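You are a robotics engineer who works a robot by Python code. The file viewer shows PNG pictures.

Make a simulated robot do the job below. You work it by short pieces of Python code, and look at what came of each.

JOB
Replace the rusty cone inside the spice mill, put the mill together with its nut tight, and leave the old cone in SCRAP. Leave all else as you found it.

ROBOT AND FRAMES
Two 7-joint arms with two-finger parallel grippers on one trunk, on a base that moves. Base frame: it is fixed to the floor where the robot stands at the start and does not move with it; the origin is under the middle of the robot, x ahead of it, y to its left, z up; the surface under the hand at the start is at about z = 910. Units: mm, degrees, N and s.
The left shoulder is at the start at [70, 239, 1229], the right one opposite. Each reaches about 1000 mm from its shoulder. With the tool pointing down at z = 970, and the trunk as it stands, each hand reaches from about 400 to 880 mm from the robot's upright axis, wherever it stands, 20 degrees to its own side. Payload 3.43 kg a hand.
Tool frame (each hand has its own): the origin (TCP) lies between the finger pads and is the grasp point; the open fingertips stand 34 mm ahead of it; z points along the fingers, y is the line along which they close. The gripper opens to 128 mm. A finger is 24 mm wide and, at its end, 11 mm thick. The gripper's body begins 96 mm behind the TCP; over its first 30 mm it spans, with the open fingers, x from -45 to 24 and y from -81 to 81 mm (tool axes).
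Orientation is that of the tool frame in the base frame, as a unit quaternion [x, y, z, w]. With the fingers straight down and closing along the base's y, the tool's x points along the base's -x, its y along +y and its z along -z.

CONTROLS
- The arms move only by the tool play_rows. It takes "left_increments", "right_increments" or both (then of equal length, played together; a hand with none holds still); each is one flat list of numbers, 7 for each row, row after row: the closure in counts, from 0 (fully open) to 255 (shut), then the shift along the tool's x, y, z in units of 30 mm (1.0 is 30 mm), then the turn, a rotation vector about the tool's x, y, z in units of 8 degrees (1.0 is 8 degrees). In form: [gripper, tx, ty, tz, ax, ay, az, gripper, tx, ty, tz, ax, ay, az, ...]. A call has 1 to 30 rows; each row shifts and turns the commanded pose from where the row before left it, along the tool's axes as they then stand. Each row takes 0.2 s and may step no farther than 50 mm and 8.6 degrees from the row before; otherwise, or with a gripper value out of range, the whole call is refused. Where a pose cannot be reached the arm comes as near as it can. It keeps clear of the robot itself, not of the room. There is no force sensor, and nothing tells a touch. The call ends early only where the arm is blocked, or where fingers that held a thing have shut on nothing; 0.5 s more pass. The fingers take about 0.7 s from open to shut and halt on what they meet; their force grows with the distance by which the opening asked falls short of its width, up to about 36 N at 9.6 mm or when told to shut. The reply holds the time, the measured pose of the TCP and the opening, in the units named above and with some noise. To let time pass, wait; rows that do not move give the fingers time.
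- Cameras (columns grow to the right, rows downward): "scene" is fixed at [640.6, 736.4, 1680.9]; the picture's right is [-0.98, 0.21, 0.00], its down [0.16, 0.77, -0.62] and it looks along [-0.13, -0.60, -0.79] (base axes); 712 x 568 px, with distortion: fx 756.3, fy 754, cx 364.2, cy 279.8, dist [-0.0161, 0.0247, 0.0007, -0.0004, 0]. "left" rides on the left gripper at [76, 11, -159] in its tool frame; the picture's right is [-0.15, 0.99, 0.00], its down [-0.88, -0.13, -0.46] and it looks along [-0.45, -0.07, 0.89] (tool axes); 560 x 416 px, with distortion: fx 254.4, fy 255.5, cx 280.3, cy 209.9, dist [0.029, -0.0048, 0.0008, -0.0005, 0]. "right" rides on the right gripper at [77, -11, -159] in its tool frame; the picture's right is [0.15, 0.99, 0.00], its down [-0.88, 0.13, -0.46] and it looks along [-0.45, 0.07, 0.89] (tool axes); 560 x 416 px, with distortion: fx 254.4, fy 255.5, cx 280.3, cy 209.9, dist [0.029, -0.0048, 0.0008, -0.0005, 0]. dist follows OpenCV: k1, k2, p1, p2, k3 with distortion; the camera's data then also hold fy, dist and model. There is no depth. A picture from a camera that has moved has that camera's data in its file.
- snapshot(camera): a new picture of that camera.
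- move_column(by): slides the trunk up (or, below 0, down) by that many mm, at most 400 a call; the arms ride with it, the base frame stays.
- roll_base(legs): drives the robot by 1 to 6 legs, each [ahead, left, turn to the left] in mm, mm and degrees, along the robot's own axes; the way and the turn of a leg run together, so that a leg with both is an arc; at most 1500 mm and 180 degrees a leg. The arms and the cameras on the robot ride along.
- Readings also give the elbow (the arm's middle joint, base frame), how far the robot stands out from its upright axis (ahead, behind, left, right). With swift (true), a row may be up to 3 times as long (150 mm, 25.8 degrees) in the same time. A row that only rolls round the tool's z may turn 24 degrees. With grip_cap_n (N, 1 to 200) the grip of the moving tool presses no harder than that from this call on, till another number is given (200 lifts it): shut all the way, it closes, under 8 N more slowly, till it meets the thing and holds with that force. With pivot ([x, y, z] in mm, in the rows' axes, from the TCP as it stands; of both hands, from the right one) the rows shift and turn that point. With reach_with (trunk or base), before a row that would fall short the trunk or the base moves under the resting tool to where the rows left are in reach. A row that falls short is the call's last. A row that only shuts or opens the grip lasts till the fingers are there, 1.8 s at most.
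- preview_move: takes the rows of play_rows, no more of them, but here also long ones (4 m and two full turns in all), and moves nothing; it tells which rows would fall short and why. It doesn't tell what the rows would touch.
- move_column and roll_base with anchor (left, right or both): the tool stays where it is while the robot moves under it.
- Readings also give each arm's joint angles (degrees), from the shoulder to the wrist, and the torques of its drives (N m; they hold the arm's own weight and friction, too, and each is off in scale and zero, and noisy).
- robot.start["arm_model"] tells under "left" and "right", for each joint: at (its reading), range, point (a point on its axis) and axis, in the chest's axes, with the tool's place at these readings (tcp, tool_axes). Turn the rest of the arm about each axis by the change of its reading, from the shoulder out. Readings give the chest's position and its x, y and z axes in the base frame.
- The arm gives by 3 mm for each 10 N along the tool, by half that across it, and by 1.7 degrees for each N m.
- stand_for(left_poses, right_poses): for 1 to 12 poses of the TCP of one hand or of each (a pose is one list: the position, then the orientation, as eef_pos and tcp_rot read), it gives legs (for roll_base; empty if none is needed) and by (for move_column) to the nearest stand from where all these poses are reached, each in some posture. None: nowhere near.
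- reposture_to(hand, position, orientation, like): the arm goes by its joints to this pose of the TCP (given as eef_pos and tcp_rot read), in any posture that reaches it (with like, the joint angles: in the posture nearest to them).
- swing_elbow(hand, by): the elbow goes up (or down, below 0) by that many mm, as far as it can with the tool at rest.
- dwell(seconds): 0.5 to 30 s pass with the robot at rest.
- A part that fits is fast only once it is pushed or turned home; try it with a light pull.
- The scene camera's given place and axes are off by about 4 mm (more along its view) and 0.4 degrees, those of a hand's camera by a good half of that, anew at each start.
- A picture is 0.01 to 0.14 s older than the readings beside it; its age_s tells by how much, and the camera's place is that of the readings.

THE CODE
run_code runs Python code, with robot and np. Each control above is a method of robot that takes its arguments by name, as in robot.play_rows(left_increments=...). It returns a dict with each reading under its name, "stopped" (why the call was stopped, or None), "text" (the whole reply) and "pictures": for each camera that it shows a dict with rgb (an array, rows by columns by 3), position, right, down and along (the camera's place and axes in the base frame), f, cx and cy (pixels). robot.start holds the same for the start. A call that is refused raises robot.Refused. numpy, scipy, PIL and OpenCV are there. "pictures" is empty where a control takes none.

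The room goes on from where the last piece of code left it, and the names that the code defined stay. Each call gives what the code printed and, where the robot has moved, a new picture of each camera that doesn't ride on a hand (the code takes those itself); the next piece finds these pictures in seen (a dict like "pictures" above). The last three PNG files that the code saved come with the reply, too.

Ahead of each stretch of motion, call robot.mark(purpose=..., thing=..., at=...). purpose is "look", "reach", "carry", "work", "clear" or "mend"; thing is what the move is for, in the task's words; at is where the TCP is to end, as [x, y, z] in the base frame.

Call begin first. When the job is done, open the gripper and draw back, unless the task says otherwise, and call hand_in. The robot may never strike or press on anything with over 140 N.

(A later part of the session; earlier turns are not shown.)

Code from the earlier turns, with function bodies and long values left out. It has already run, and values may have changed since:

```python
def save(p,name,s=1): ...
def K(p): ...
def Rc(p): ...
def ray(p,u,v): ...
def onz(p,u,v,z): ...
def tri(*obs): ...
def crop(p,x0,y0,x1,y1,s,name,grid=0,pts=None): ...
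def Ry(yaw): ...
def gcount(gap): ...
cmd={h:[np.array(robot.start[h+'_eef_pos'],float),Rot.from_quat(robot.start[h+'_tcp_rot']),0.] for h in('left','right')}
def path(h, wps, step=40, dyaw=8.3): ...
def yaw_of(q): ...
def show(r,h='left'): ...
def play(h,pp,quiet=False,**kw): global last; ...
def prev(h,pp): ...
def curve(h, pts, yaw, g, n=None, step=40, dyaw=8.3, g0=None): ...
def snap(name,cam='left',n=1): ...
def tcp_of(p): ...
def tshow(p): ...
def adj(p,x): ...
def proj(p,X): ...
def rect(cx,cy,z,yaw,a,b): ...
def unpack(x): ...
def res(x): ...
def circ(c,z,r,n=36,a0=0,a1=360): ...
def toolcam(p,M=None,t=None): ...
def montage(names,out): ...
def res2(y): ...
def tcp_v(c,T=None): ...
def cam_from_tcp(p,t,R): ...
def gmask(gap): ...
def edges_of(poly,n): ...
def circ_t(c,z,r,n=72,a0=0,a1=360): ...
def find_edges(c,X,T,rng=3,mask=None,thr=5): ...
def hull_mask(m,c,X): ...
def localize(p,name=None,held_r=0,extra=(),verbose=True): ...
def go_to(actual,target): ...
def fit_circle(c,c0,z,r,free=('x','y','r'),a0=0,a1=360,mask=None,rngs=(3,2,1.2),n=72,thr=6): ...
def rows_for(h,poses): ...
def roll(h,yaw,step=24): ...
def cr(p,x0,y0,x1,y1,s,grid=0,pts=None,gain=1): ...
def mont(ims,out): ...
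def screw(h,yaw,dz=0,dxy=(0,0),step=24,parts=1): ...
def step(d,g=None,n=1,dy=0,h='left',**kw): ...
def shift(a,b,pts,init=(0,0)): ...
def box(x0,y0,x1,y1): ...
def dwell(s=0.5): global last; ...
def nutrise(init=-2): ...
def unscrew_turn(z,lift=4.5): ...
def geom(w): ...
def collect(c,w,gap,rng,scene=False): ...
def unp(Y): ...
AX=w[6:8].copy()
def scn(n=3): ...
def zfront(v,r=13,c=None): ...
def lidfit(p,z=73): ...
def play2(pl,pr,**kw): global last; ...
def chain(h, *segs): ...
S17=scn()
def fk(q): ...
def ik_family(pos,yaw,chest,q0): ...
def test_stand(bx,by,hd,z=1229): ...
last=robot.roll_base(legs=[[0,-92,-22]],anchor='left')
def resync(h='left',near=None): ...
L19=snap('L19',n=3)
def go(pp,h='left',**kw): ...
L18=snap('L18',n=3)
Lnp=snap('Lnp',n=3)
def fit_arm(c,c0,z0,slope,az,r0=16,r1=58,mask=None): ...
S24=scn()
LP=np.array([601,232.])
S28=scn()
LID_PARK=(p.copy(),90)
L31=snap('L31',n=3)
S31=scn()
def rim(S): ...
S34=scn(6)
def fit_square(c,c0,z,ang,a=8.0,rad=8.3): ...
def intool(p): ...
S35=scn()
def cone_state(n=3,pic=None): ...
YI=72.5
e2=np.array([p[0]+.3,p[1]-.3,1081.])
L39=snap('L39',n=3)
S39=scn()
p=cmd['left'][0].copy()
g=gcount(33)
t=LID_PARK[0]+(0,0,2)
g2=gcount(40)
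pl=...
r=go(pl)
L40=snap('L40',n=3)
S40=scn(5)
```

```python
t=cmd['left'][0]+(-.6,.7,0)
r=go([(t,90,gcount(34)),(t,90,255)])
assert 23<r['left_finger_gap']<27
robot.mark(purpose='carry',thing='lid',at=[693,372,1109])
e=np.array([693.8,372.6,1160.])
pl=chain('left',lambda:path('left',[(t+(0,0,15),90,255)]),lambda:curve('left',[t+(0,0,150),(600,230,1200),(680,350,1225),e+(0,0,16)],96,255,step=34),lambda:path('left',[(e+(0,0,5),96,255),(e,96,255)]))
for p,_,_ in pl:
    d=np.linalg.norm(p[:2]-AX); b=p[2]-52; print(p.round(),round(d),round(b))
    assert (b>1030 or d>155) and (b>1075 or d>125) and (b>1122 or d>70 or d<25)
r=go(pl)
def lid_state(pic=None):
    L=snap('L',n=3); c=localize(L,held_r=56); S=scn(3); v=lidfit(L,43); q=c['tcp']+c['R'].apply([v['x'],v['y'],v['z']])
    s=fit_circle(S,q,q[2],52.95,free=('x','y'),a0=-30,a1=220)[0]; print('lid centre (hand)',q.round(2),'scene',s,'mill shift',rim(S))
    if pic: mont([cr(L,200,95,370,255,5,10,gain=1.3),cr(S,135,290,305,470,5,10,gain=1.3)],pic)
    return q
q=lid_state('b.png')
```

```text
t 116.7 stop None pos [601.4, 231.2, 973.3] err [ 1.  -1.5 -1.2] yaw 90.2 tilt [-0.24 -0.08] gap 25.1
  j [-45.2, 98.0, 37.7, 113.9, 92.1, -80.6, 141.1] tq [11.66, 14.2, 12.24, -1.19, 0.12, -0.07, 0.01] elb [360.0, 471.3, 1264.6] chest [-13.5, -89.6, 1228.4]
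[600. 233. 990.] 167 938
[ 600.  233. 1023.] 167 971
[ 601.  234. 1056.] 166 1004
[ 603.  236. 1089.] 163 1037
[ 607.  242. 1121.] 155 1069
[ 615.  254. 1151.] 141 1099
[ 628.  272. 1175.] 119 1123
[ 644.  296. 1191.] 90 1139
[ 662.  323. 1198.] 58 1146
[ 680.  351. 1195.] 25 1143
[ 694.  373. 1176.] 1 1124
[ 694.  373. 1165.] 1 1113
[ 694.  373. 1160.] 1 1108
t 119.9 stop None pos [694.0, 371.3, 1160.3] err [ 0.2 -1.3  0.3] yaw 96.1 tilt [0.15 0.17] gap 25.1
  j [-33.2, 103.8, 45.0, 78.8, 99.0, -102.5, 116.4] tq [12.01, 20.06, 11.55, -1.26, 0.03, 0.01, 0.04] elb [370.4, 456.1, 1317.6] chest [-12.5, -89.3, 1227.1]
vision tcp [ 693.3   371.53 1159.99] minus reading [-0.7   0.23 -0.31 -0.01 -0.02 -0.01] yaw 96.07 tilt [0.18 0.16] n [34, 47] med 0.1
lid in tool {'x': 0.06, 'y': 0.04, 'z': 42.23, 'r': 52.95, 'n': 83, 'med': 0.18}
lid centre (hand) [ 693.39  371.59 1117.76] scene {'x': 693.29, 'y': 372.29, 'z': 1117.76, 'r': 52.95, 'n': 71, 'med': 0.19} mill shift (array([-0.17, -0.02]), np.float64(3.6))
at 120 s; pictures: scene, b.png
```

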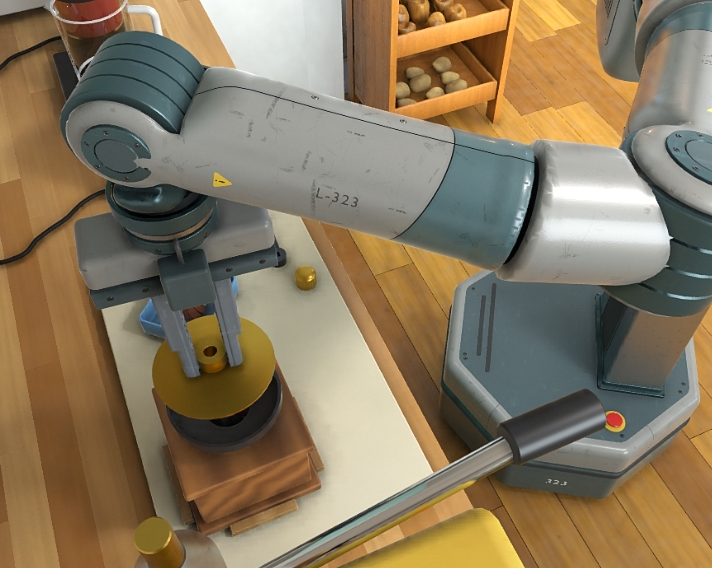

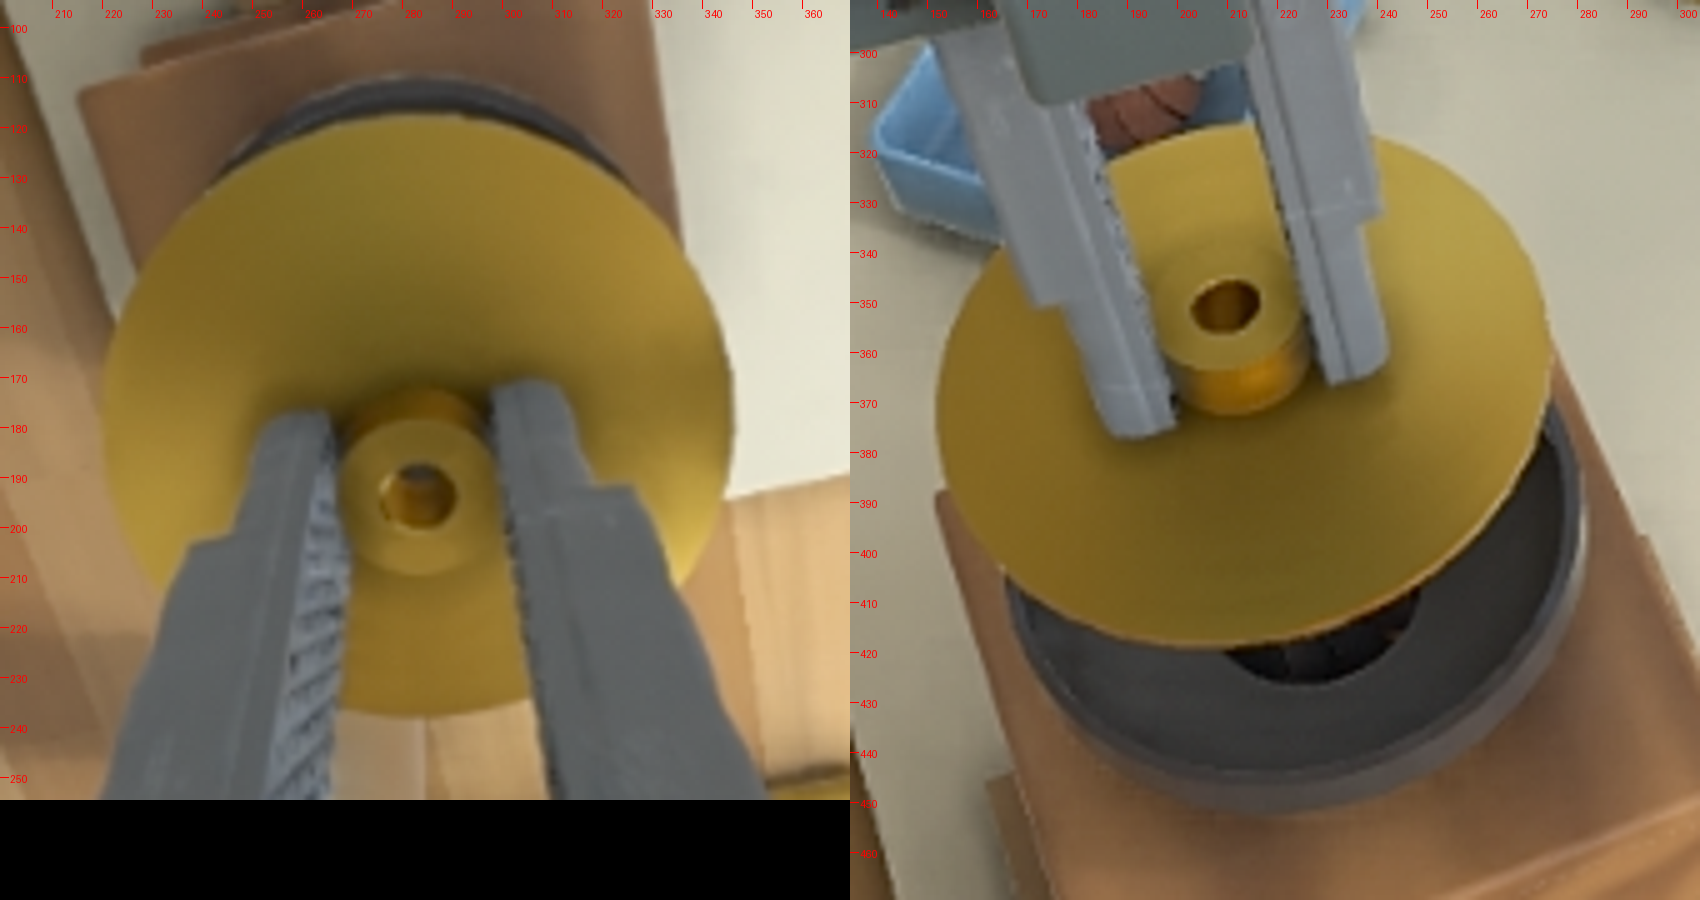

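```python
def zerr(): return last['left_eef_pos'][2]-cmd['left'][0][2]
p=cmd['left'][0]+(-.2,-.1,0)
r=go([(p+(0,0,-z),96,255) for z in (4,8,13,18,21,24,27)])
if zerr()<2.6:
    r=go([(p+(0,0,-z),96,255) for z in (33,39,43,46,49,52,54)])
q=lid_state('b.png')
```

```text
t 121.6 stop None pos [693.3, 372.8, 1135.1] err [-0.3  0.3  2.1] yaw 96.1 tilt [0.15 0.17] gap 25.1
  j [-34.2, 102.2, 43.8, 80.7, 98.3, -100.0, 117.0] tq [13.06, 20.21, 12.12, -1.53, -0.09, 0.03, 0.02] elb [366.9, 461.4, 1308.7] chest [-12.5, -89.2, 1227.1]
t 123.6 stop None pos [692.8, 372.4, 1108.7] err [-0.8 -0.1  2.7] yaw 96.0 tilt [0.16 0.01] gap 25.1
  j [-35.6, 101.1, 42.4, 81.9, 98.0, -97.3, 117.2] tq [10.77, 17.81, 10.0, -0.91, 0.24, -0.16, 0.04] elb [365.3, 462.4, 1301.5] chest [-12.8, -89.5, 1227.2]
vision tcp [ 691.84  371.78 1108.26] minus reading [-0.96 -0.62 -0.44 -0.03  0.03 -0.  ] yaw 96.00 tilt [ 0.13 -0.02] n [35, 41] med 0.11
lid in tool {'x': 0.01, 'y': 0.27, 'z': 41.99, 'r': 52.95, 'n': 73, 'med': 0.17}
lid centre (hand) [ 691.67  371.73 1066.27] scene {'x': 691.81, 'y': 372.39, 'z': 1066.27, 'r': 52.95, 'n': 72, 'med': 0.18} mill shift (array([-0.05,  0.1 ]), np.float64(6.2))
at 124 s; pictures: scene, b.png
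```

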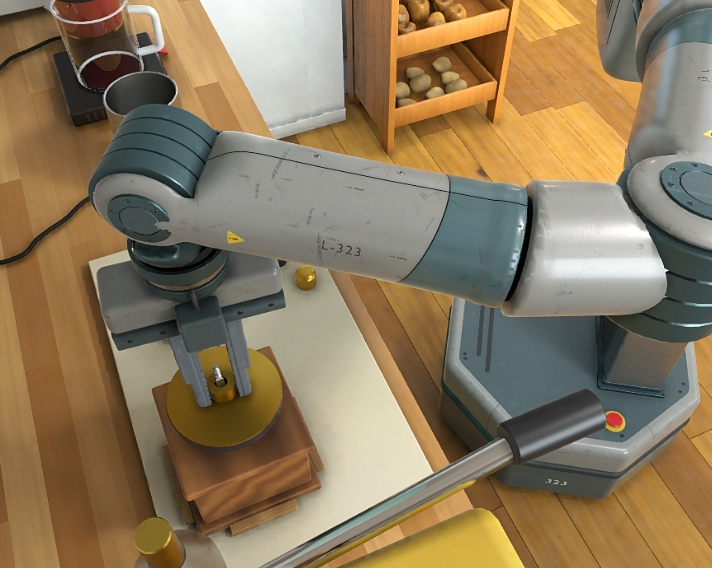

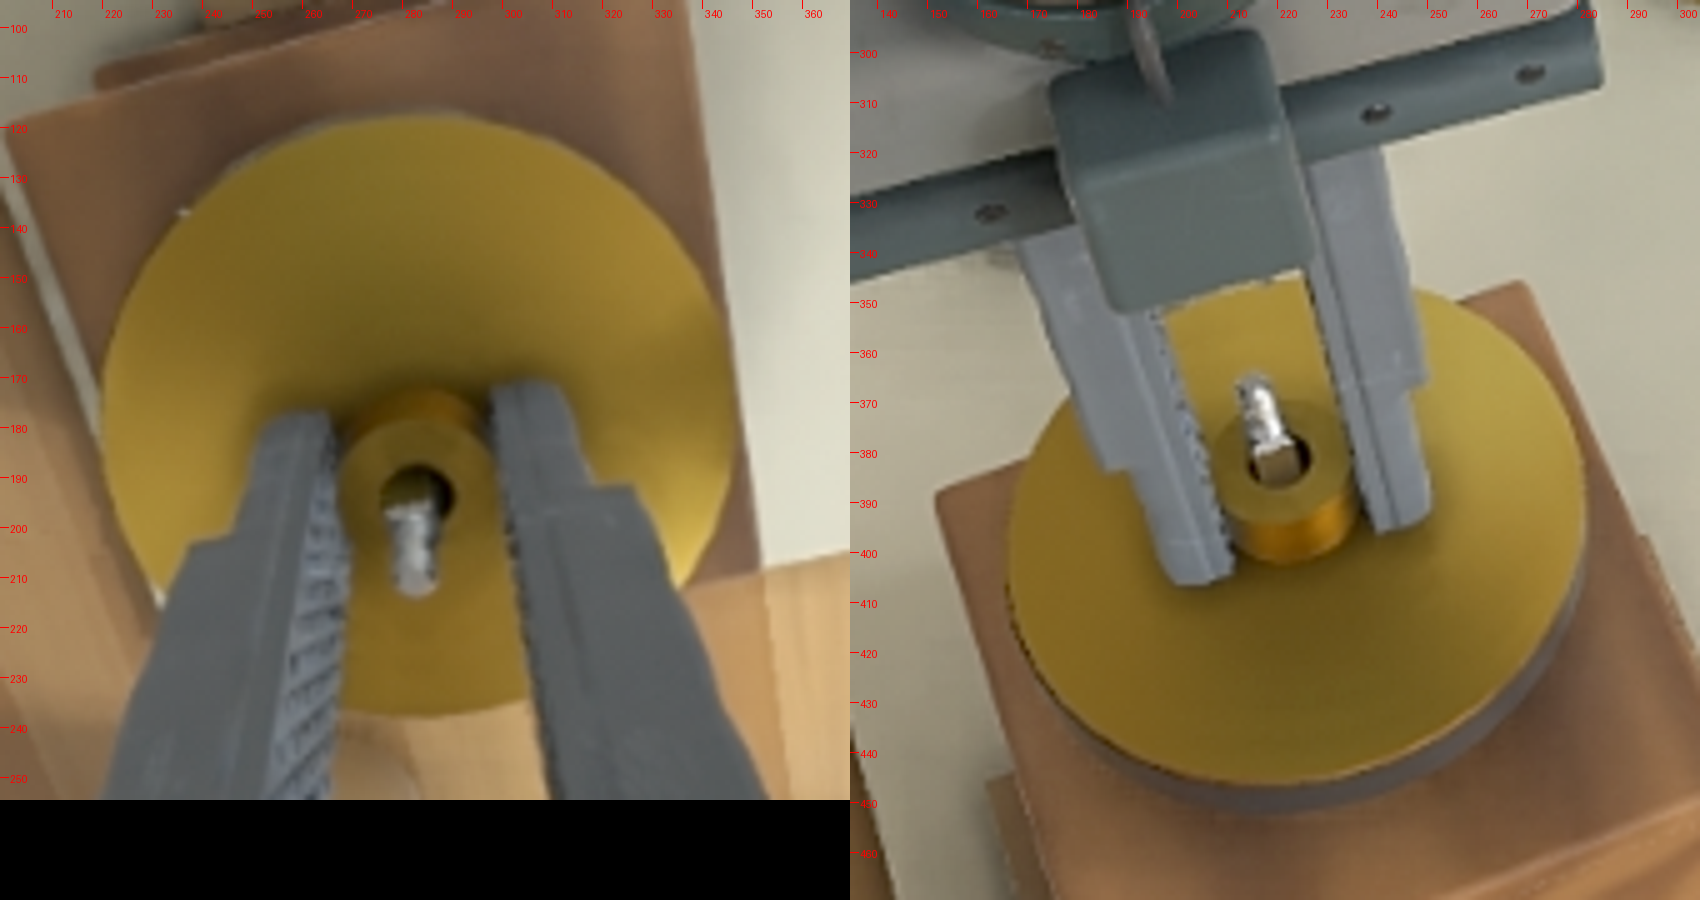

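```python
p=cmd['left'][0]+(1.0,0,0); g=gcount(40)
r=go([(p,96,255),(p+(0,0,1.5),96,255),(p+(0,0,1.5),96,g)])
Lx=snap('L',n=2); cx=localize(Lx); lidfit(Lx,42)
robot.mark(purpose='reach',thing='crank',at=[618,104,960])
print('hub',fit_square(S35,(617.5,104.5),934.7,6,rad=9))
t=np.array([619.3,105.3,958.5]); g2=gcount(38)
pl=chain('left',lambda:path('left',[(p+(0,0,18),96,g),(p+(0,0,45),96,g)]),lambda:curve('left',[p+(0,0,95),(640,280,1190),(*t[:2],1120),t+(0,0,28)],96,g2,step=40),
 lambda:path('left',[(t+(0,0,8),96,g2),(t,96,g2)]))
r=go(pl)
L41=snap('L41',n=3); c41=localize(L41,held_r=15); S41=scn(4)
zt=c41['tcp'][2]-934.7
print(fit_circle(intool(L41),(0,0),zt,12,a0=70,a1=290)[0],fit_arm(intool(L41),(0,0),zt+3,0,0))
print('lid',fit_circle(S41,AX,1066,52.95)[0],fit_circle(S24,AX,1066,52.95)[0])
mont([cr(L41,220,30,350,230,4,10,gain=1.5),cr(S24,155,335,295,465,5,10),cr(S41,155,335,295,465,5,10)],'b.png')
```

```text
t 124.4 stop None pos [693.9, 371.8, 1107.3] err [-0.7 -0.7 -0.2] yaw 96.0 tilt [0. 0.] gap 40.0
  j [-35.9, 101.4, 42.3, 81.5, 98.3, -97.1, 117.0] tq [12.0, 20.23, 11.78, -1.22, -0.07, 0.21, 0.03] elb [364.9, 465.6, 1299.0] chest [-12.7, -89.4, 1227.0]
vision tcp [ 693.21  371.44 1107.5 ] minus reading [-0.69 -0.36  0.2  -0.02  0.04 -0.01] yaw 95.99 tilt [-0.04 -0.02] n [36, 42] med 0.11
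lid in tool {'x': -0.48, 'y': 1.29, 'z': 41.47, 'r': 52.95, 'n': 80, 'med': 0.1}
hub (array([617.17, 103.85,   7.75,   7.39,   0.64]), np.float64(2.1))
t 127.7 stop None pos [617.9, 103.1, 959.8] err [-1.4 -2.2  1.3] yaw 96.1 tilt [0.16 0.01] gap 39.7
  j [-51.5, 121.9, 31.9, 113.7, 99.4, -60.8, 160.9] tq [14.24, 9.22, 9.34, -1.9, 0.19, 0.17, -0.06] elb [457.3, 361.4, 1355.7] chest [-14.3, -90.2, 1228.4]
vision tcp [617.67 102.09 959.62] minus reading [-0.23 -1.01 -0.18 -0.01  0.01 -0.11] yaw 95.97 tilt [0.15 0.  ] n [0, 52] med 0.1
{'x': -3.37, 'y': 0.47, 'z': 24.92, 'r': 11.96, 'n': 72, 'med': 0.1} [ 0.41 -0.99  6.5 ]
lid {'x': 692.14, 'y': 371.7, 'z': 1066.0, 'r': 53.17, 'n': 66, 'med': 0.18} {'x': 693.2, 'y': 371.65, 'z': 1066.0, 'r': 53.18, 'n': 71, 'med': 0.19}
at 128 s; pictures: scene, b.png
```

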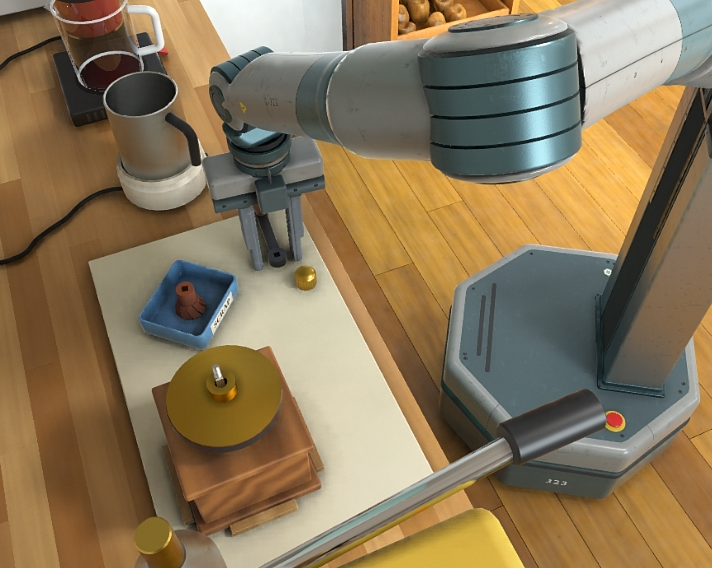

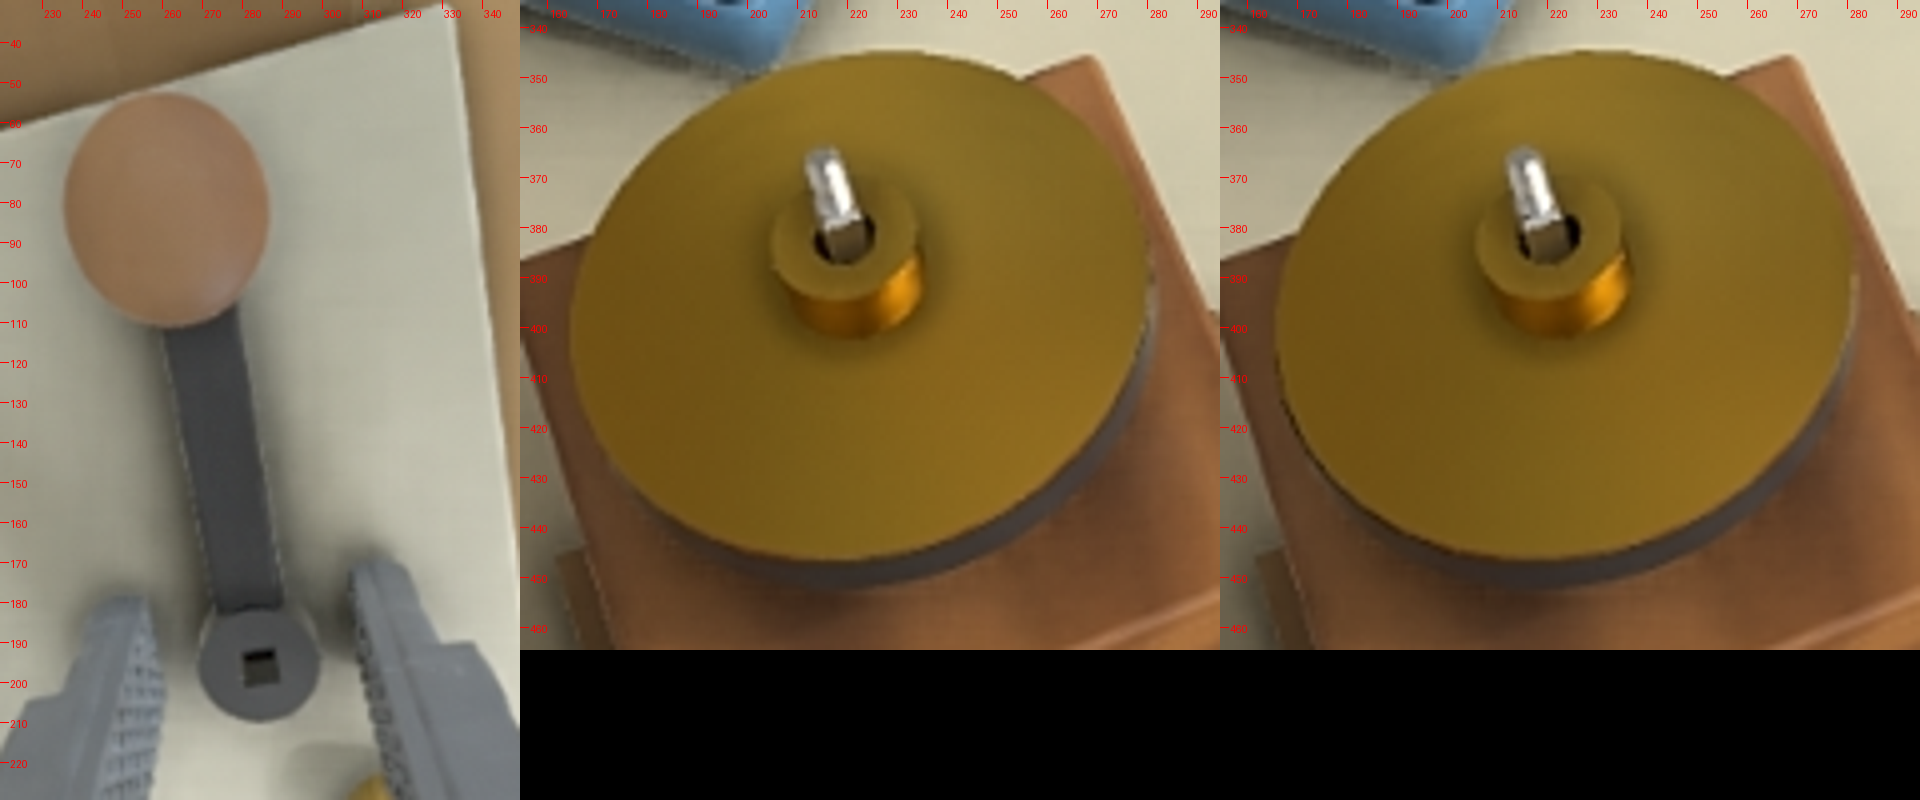

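```python
t=cmd['left'][0]+(-.7,2.5,0)
r=go([(t,96,g2),(t,96,gcount(31)),(t,96,255)])
assert 21<r['left_finger_gap']<25
L42=snap('L42',n=3); c42=localize(L42,held_r=15); ZH=c42['tcp'][2]-934.7
print(ZH,fit_circle(intool(L42),(0,0),ZH,12,free=('x','y'),a0=120,a1=240)[0],fit_arm(intool(L42),(0,0),ZH+3,0,0))
robot.mark(purpose='carry',thing='crank',at=[693,372,1124])
e=np.array([693.7,372.,1153.5]); YK=100.6
pl=chain('left',lambda:path('left',[(t+(0,0,15),96,255)]),lambda:curve('left',[t+(0,0,150),(635,200,1200),(690,360,1205),e+(0,0,16)],YK,255,step=34),lambda:path('left',[(e+(0,0,5),YK,255),(e,YK,255)]))
for p,_,_ in pl:
    d=np.linalg.norm(p[:2]-AX); b=p[2]-38
    assert (b>1030 or d>135) and (b>1085 or d>100) and (b>1122 or d>45 or d<5)
r=go(pl)
def crank_state(pic=None):
    L=snap('L',n=3); c=localize(L,held_r=15); S=scn(3); lv=lidfit(L,c['tcp'][2]-1066)
    v=fit_circle(intool(L),(-1,0),ZH,12,free=('x','y'),a0=120,a1=240)[0]; a=fit_arm(intool(L),(0,0),ZH+3,0,0); q=c['tcp']+c['R'].apply([v['x'],v['y'],ZH])
    s,_=fit_square(S,q,q[2],11,rad=8.5); X,er=tri((c,*proj(c,q)[0]),(S,*proj(S,[s[0],s[1],q[2]])[0]))
    print('hub in tool',v,a,'\n top(hand)',q.round(2),'ang %.1f'%((yaw_of(c['R'].as_quat())-a[1])%90),'scene',s,'tri',X,er,'\n lid(hand)',(c['tcp']+c['R'].apply([lv['x'],lv['y'],lv['z']])).round(2),'knob shift',shift(L42,L,box(245,70,280,105)))
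    if pic: mont([cr(L42,230,40,320,225,4,10,gain=1.5),cr(L,230,40,320,225,4,10,gain=1.5),cr(L,260,165,310,225,8,10,gain=1.6),cr(S,175,320,260,420,8,10,gain=1.5)],pic)
    return q
q=crank_state('b.png')
```

```text
t 128.9 stop None pos [618.6, 104.9, 960.8] err [ 0.  -2.9  2.3] yaw 96.0 tilt [ 0.01 -0.16] gap 22.6
  j [-51.4, 121.6, 31.8, 113.7, 99.4, -60.9, 160.5] tq [15.08, 9.33, 8.83, -2.58, -0.39, -0.15, -0.02] elb [458.5, 361.5, 1353.0] chest [-14.3, -90.7, 1228.3]
vision tcp [617.56 103.5  960.06] minus reading [-1.04 -1.4  -0.74 -0.02  0.05 -0.12] yaw 95.88 tilt [-0.04 -0.18] n [0, 54] med 0.09
25.357166927228377 {'x': -2.5, 'y': 0.03, 'z': 25.36, 'r': 12.0, 'n': 72, 'med': 0.09} [ 0.05 -0.62  6.55]
t 132.5 stop None pos [694.3, 371.4, 1155.8] err [ 0.6 -0.6  2.3] yaw 100.6 tilt [-0.07 -0.09] gap 22.6
  j [-23.9, 106.7, 29.3, 79.0, 104.2, -96.9, 119.8] tq [12.44, 22.37, 11.71, -2.67, -0.03, 0.07, -0.12] elb [363.4, 453.5, 1343.9] chest [-12.8, -89.7, 1227.9]
vision tcp [ 693.01  371.46 1154.46] minus reading [-1.29  0.06 -1.34  0.01 -0.03  0.01] yaw 100.56 tilt [-0.04 -0.08] n [31, 54] med 0.1
lid in tool {'x': -0.21, 'y': 0.65, 'z': 87.77, 'r': 52.95, 'n': 75, 'med': 0.12}
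hub in tool {'x': -2.45, 'y': -0.02, 'z': 25.36, 'r': 12.0, 'n': 72, 'med': 0.01} [-0.16 -0.41  6.64] 
 top(hand) [ 692.56  373.84 1129.1 ] ang 11.0 scene [692.58 371.99  12.34   7.62   0.35] tri [ 692.5  373.1 1130.8] [0.1, 0.1] 
 lid(hand) [ 692.27  371.42 1066.69] knob shift (array([ 1.25, -1.13]), np.float64(5.1))
at 132 s; pictures: scene, b.png
```

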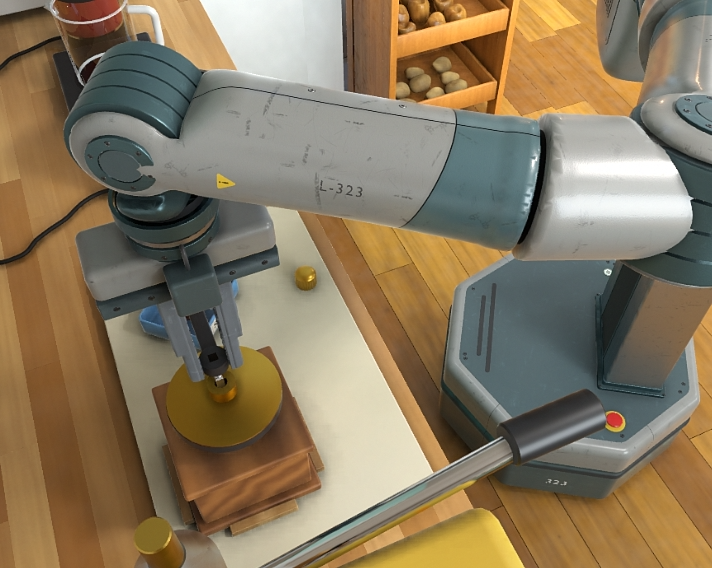

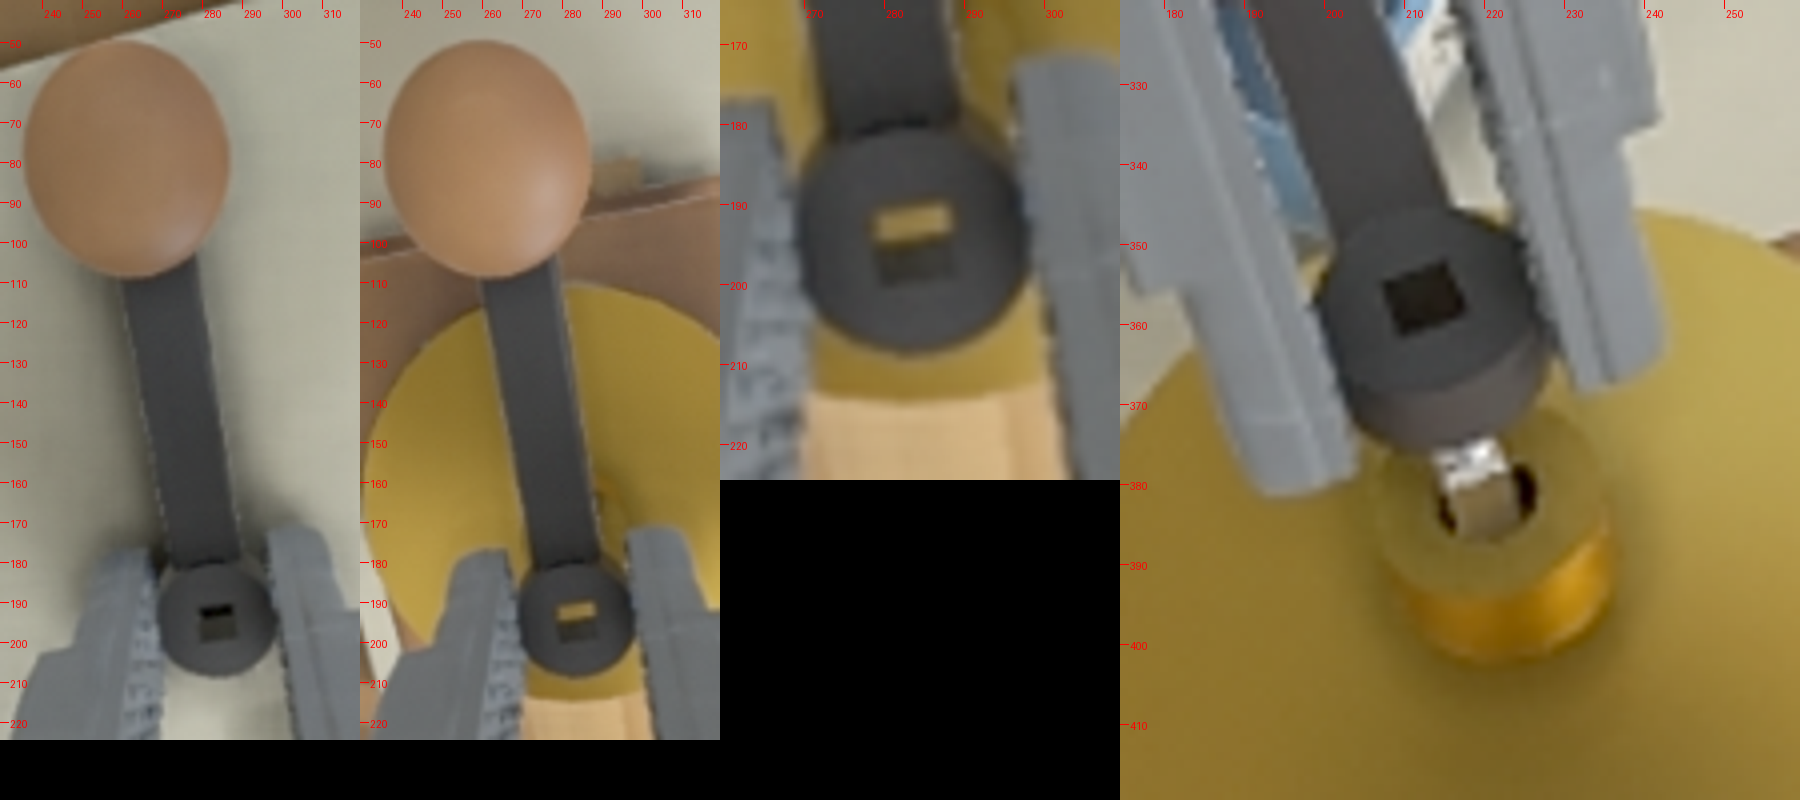

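```python
p=cmd['left'][0]+(.5,-1.6,-3.2)
r=go([(p,YK,255)]*2)
q=crank_state('b.png')
```

```text
t 133.1 stop None pos [693.9, 370.6, 1152.0] err [-0.3  0.2  1.7] yaw 100.6 tilt [-0.07 -0.09] gap 22.6
  j [-24.1, 106.7, 29.2, 79.4, 104.2, -96.5, 120.2] tq [12.26, 22.3, 11.44, -2.02, 0.09, 0.14, 0.07] elb [364.6, 450.5, 1343.0] chest [-12.7, -89.8, 1227.9]
vision tcp [ 693.35  370.   1151.48] minus reading [-0.55 -0.6  -0.52 -0.04 -0.06  0.02] yaw 100.57 tilt [-0.01 -0.13] n [31, 54] med 0.1
lid in tool {'x': -2.14, 'y': 0.76, 'z': 85.11, 'r': 52.95, 'n': 73, 'med': 0.16}
hub in tool {'x': -2.45, 'y': -0.02, 'z': 25.36, 'r': 12.0, 'n': 72, 'med': 0.09} [-0.14 -0.44  6.65] 
 top(hand) [ 692.91  372.36 1126.12] ang 11.0 scene [693.16 369.89  11.75   7.55   0.36] tri [ 693.   371.4 1128.4] [0.0, 0.0] 
 lid(hand) [ 692.19  371.77 1066.37] knob shift (array([ 1.29, -1.  ]), np.float64(5.1))
at 133 s; pictures: scene, b.png
```

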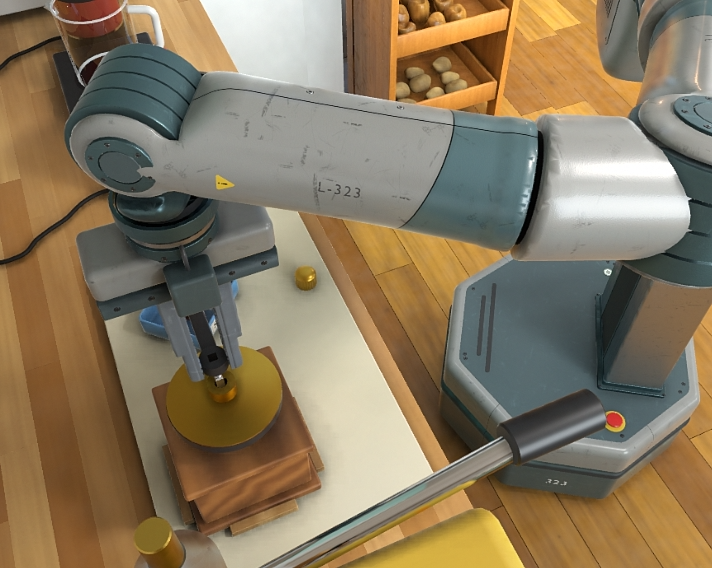

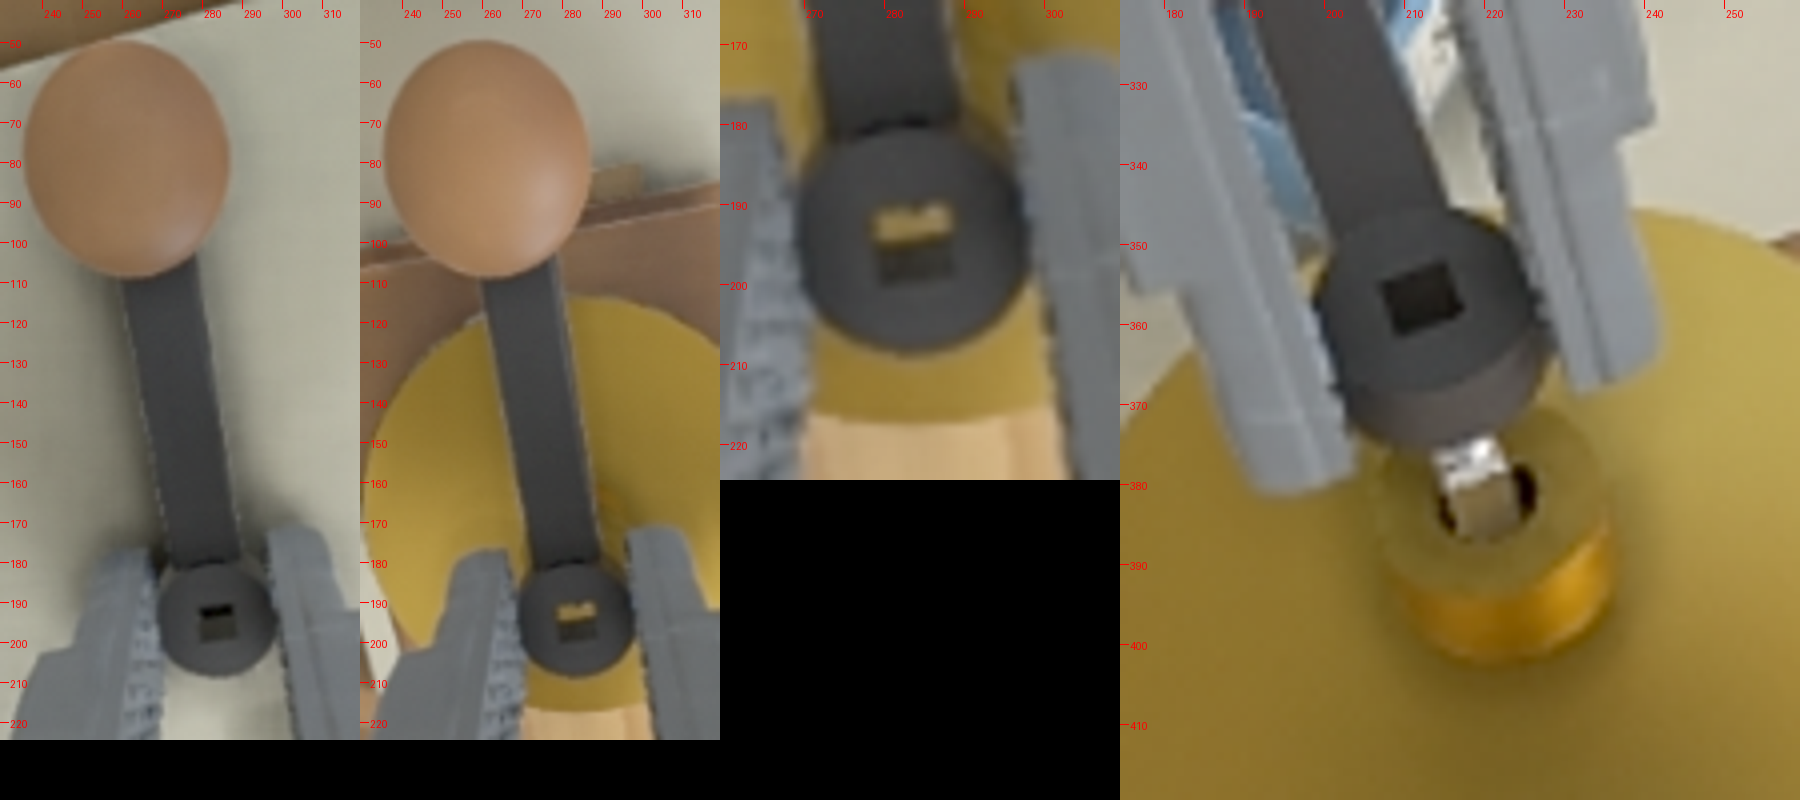

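```python
p=cmd['left'][0]+(.1,.2,0)
r=go([(p+(0,0,-z),YK,255) for z in (2,4,6,9)])
if zerr()<3.2:
    r=go([(p+(0,0,-z),YK,255) for z in (13,17,19,21,23,24.5)])
    if zerr()<3.2:
        r=go([(p+(0,0,-z),YK,255) for z in (27,29,30.5)])
print(cmd['left'][0]-p)
q=crank_state('b.png')
```

```text
t 134.2 stop None pos [695.0, 369.8, 1143.0] err [ 0.7 -0.8  1.7] yaw 100.6 tilt [-0.16 -0.01] gap 22.6
  j [-25.0, 106.6, 29.0, 79.5, 104.3, -95.4, 120.2] tq [12.43, 21.78, 11.65, -1.35, 0.02, 0.49, -0.06] elb [368.0, 450.1, 1343.8] chest [-13.1, -89.6, 1227.9]
t 135.7 stop None pos [694.6, 369.5, 1127.1] err [ 0.3 -1.1  1.3] yaw 100.6 tilt [-0.16 -0.01] gap 22.6
  j [-25.4, 105.5, 28.4, 80.6, 103.5, -94.2, 120.6] tq [12.23, 23.16, 12.01, -2.98, 0.18, 0.38, -0.12] elb [363.7, 455.5, 1332.0] chest [-12.8, -89.6, 1227.9]
t 136.5 stop None pos [693.1, 370.2, 1122.4] err [-1.2 -0.4  2.6] yaw 100.6 tilt [0. 0.] gap 22.6
  j [-25.6, 105.2, 28.2, 81.0, 103.2, -93.7, 120.9] tq [10.88, 22.25, 12.07, -1.84, 0.6, 0.4, -0.05] elb [365.5, 455.7, 1331.1] chest [-13.0, -89.6, 1227.9]
[  0.    0.  -30.5]
vision tcp [ 693.37  369.83 1122.18] minus reading [ 0.27 -0.37 -0.22 -0.03 -0.03  0.06] yaw 100.61 tilt [ 0.03 -0.03] n [31, 50] med 0.1
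lid in tool {'x': -2.08, 'y': 1.08, 'z': 56.0, 'r': 52.95, 'n': 71, 'med': 0.12}
hub in tool {'x': -2.42, 'y': -0.0, 'z': 25.36, 'r': 12.0, 'n': 61, 'med': 0.07} [ 0.04 -0.74  6.49] 
 top(hand) [ 692.94  372.2  1096.82] ang 11.4 scene [695.95 368.38   9.43  10.42   0.75] tri [ 694.3  370.7 1100.7] [1.3, 1.3] 
 lid(hand) [ 691.95  371.65 1066.18] knob shift (array([ 1.41, -1.42]), np.float64(5.1))
at 137 s; pictures: scene, b.png
```

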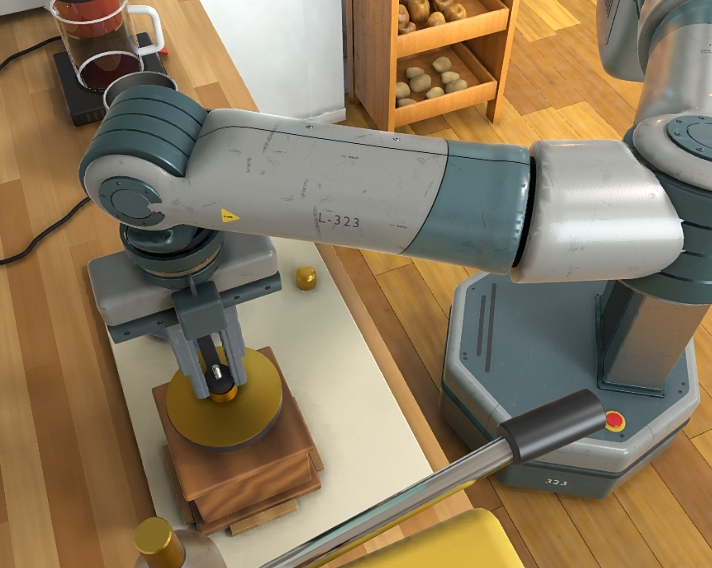

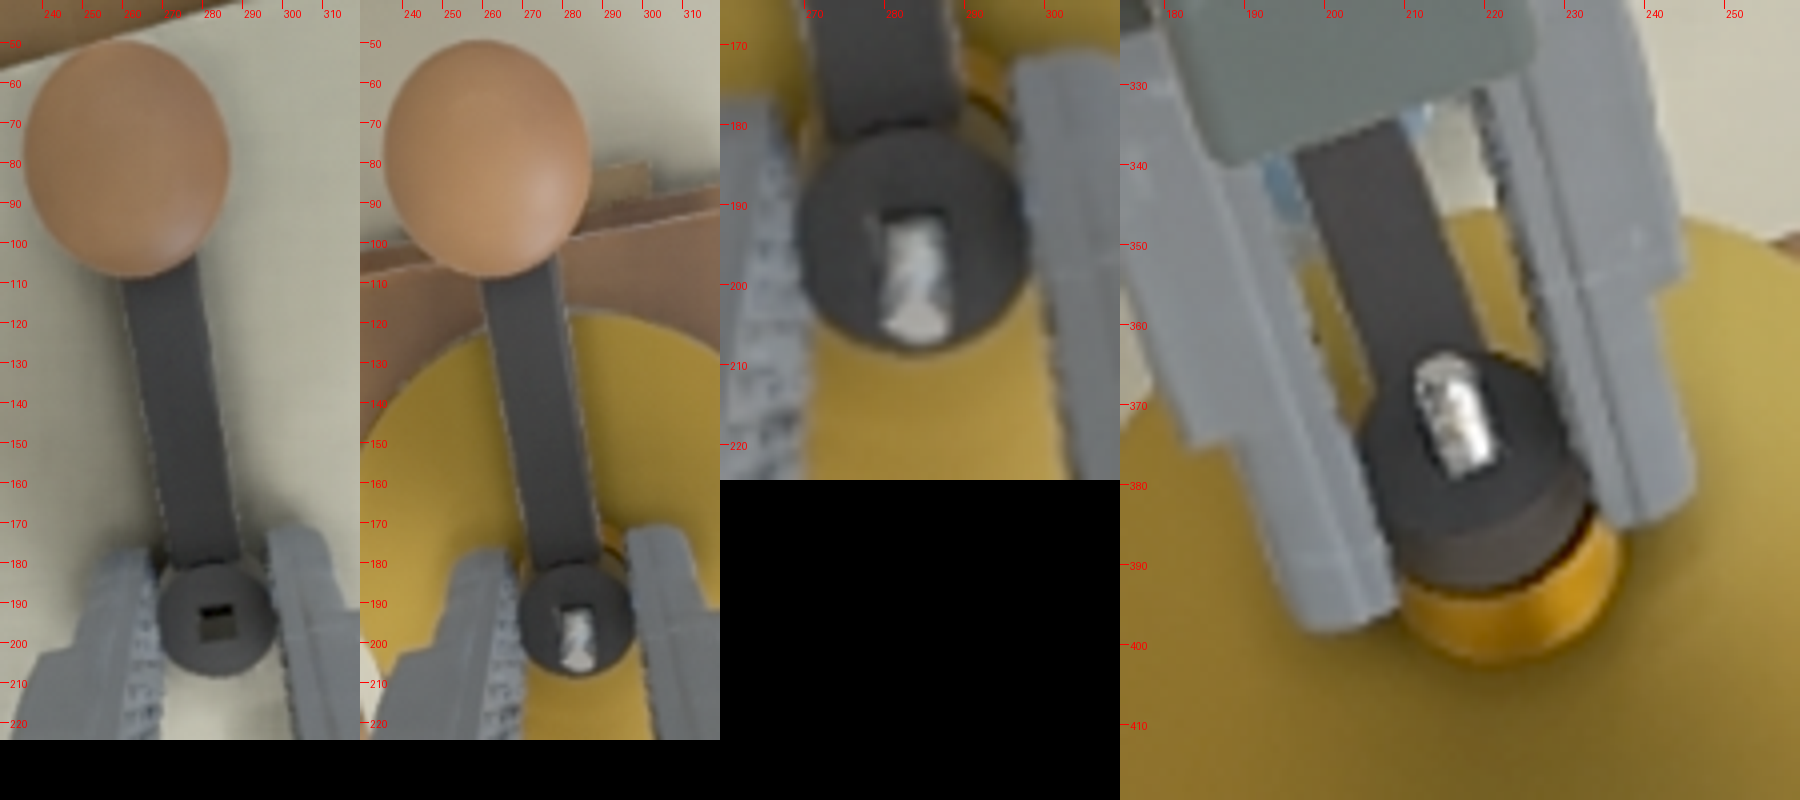

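```python
p=cmd['left'][0].copy(); g=gcount(38)
r=go([(p+(0,0,-.8),YK,255),(p+(0,0,1.2),YK,255),(p+(0,0,1.2),YK,g)])
robot.mark(purpose='reach',thing='nut',at=[587,149,961])
t=np.array([587.3,150.,960.]); g2=gcount(42); YT=95
pl=chain('left',lambda:path('left',[(p+(0,0,15),YK,g),(p+(0,0,40),YK,g)]),lambda:curve('left',[(685,372,1215),(580,330,1200),(*t[:2],1120),t+(0,0,30)],YT,g2,step=40),
 lambda:path('left',[(t+(0,0,8),YT,g2),(t,YT,g2)]))
r=go(pl)
L43=snap('L43',n=3); c43=localize(L43,held_r=15); S43=scn(5)
for P_ in (L43,Lnp,L18,L19): print(fit_circle(intool(P_),(0,0),21,13,free=('x','y','r'),a0=110,a1=250)[0])
mont([cr(L43,250,150,320,225,7,10,gain=1.2),cr(S17,165,270,255,410,6,10,gain=1.3),cr(S43,165,270,255,410,6,10,gain=1.3)],'b.png')
```

```text
t 137.6 stop None pos [693.7, 370.0, 1122.1] err [-0.6 -0.6  1.1] yaw 100.6 tilt [-0.16 -0.01] gap 37.5
  j [-25.6, 105.2, 28.1, 81.1, 103.2, -93.7, 120.9] tq [12.77, 21.49, 11.93, -2.72, 0.1, -0.01, -0.09] elb [365.5, 455.7, 1331.1] chest [-12.9, -89.8, 1227.9]
t 140.9 stop None pos [586.1, 148.9, 960.8] err [-1.2 -1.1  0.8] yaw 95.1 tilt [-0.07 -0.25] gap 40.6
  j [-44.3, 112.9, 27.2, 119.5, 95.2, -65.1, 158.9] tq [13.43, 12.68, 10.95, -1.19, -0.08, 0.07, 0.07] elb [417.4, 410.0, 1339.0] chest [-12.6, -90.5, 1228.2]
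vision tcp [585.68 148.85 961.84] minus reading [-0.42 -0.05  1.04  0.02 -0.05 -0.03] yaw 95.08 tilt [-0.02 -0.23] n [0, 25] med 0.08
{'x': -1.47, 'y': -2.18, 'z': 21.0, 'r': 11.69, 'n': 69, 'med': 0.11}
{'x': -2.2, 'y': -1.34, 'z': 21.0, 'r': 12.1, 'n': 72, 'med': 0.12}
{'x': 0.18, 'y': -0.61, 'z': 21.0, 'r': 12.28, 'n': 64, 'med': 0.15}
{'x': 0.47, 'y': -0.02, 'z': 21.0, 'r': 12.98, 'n': 65, 'med': 0.21}
at 141 s; pictures: scene, b.png
```

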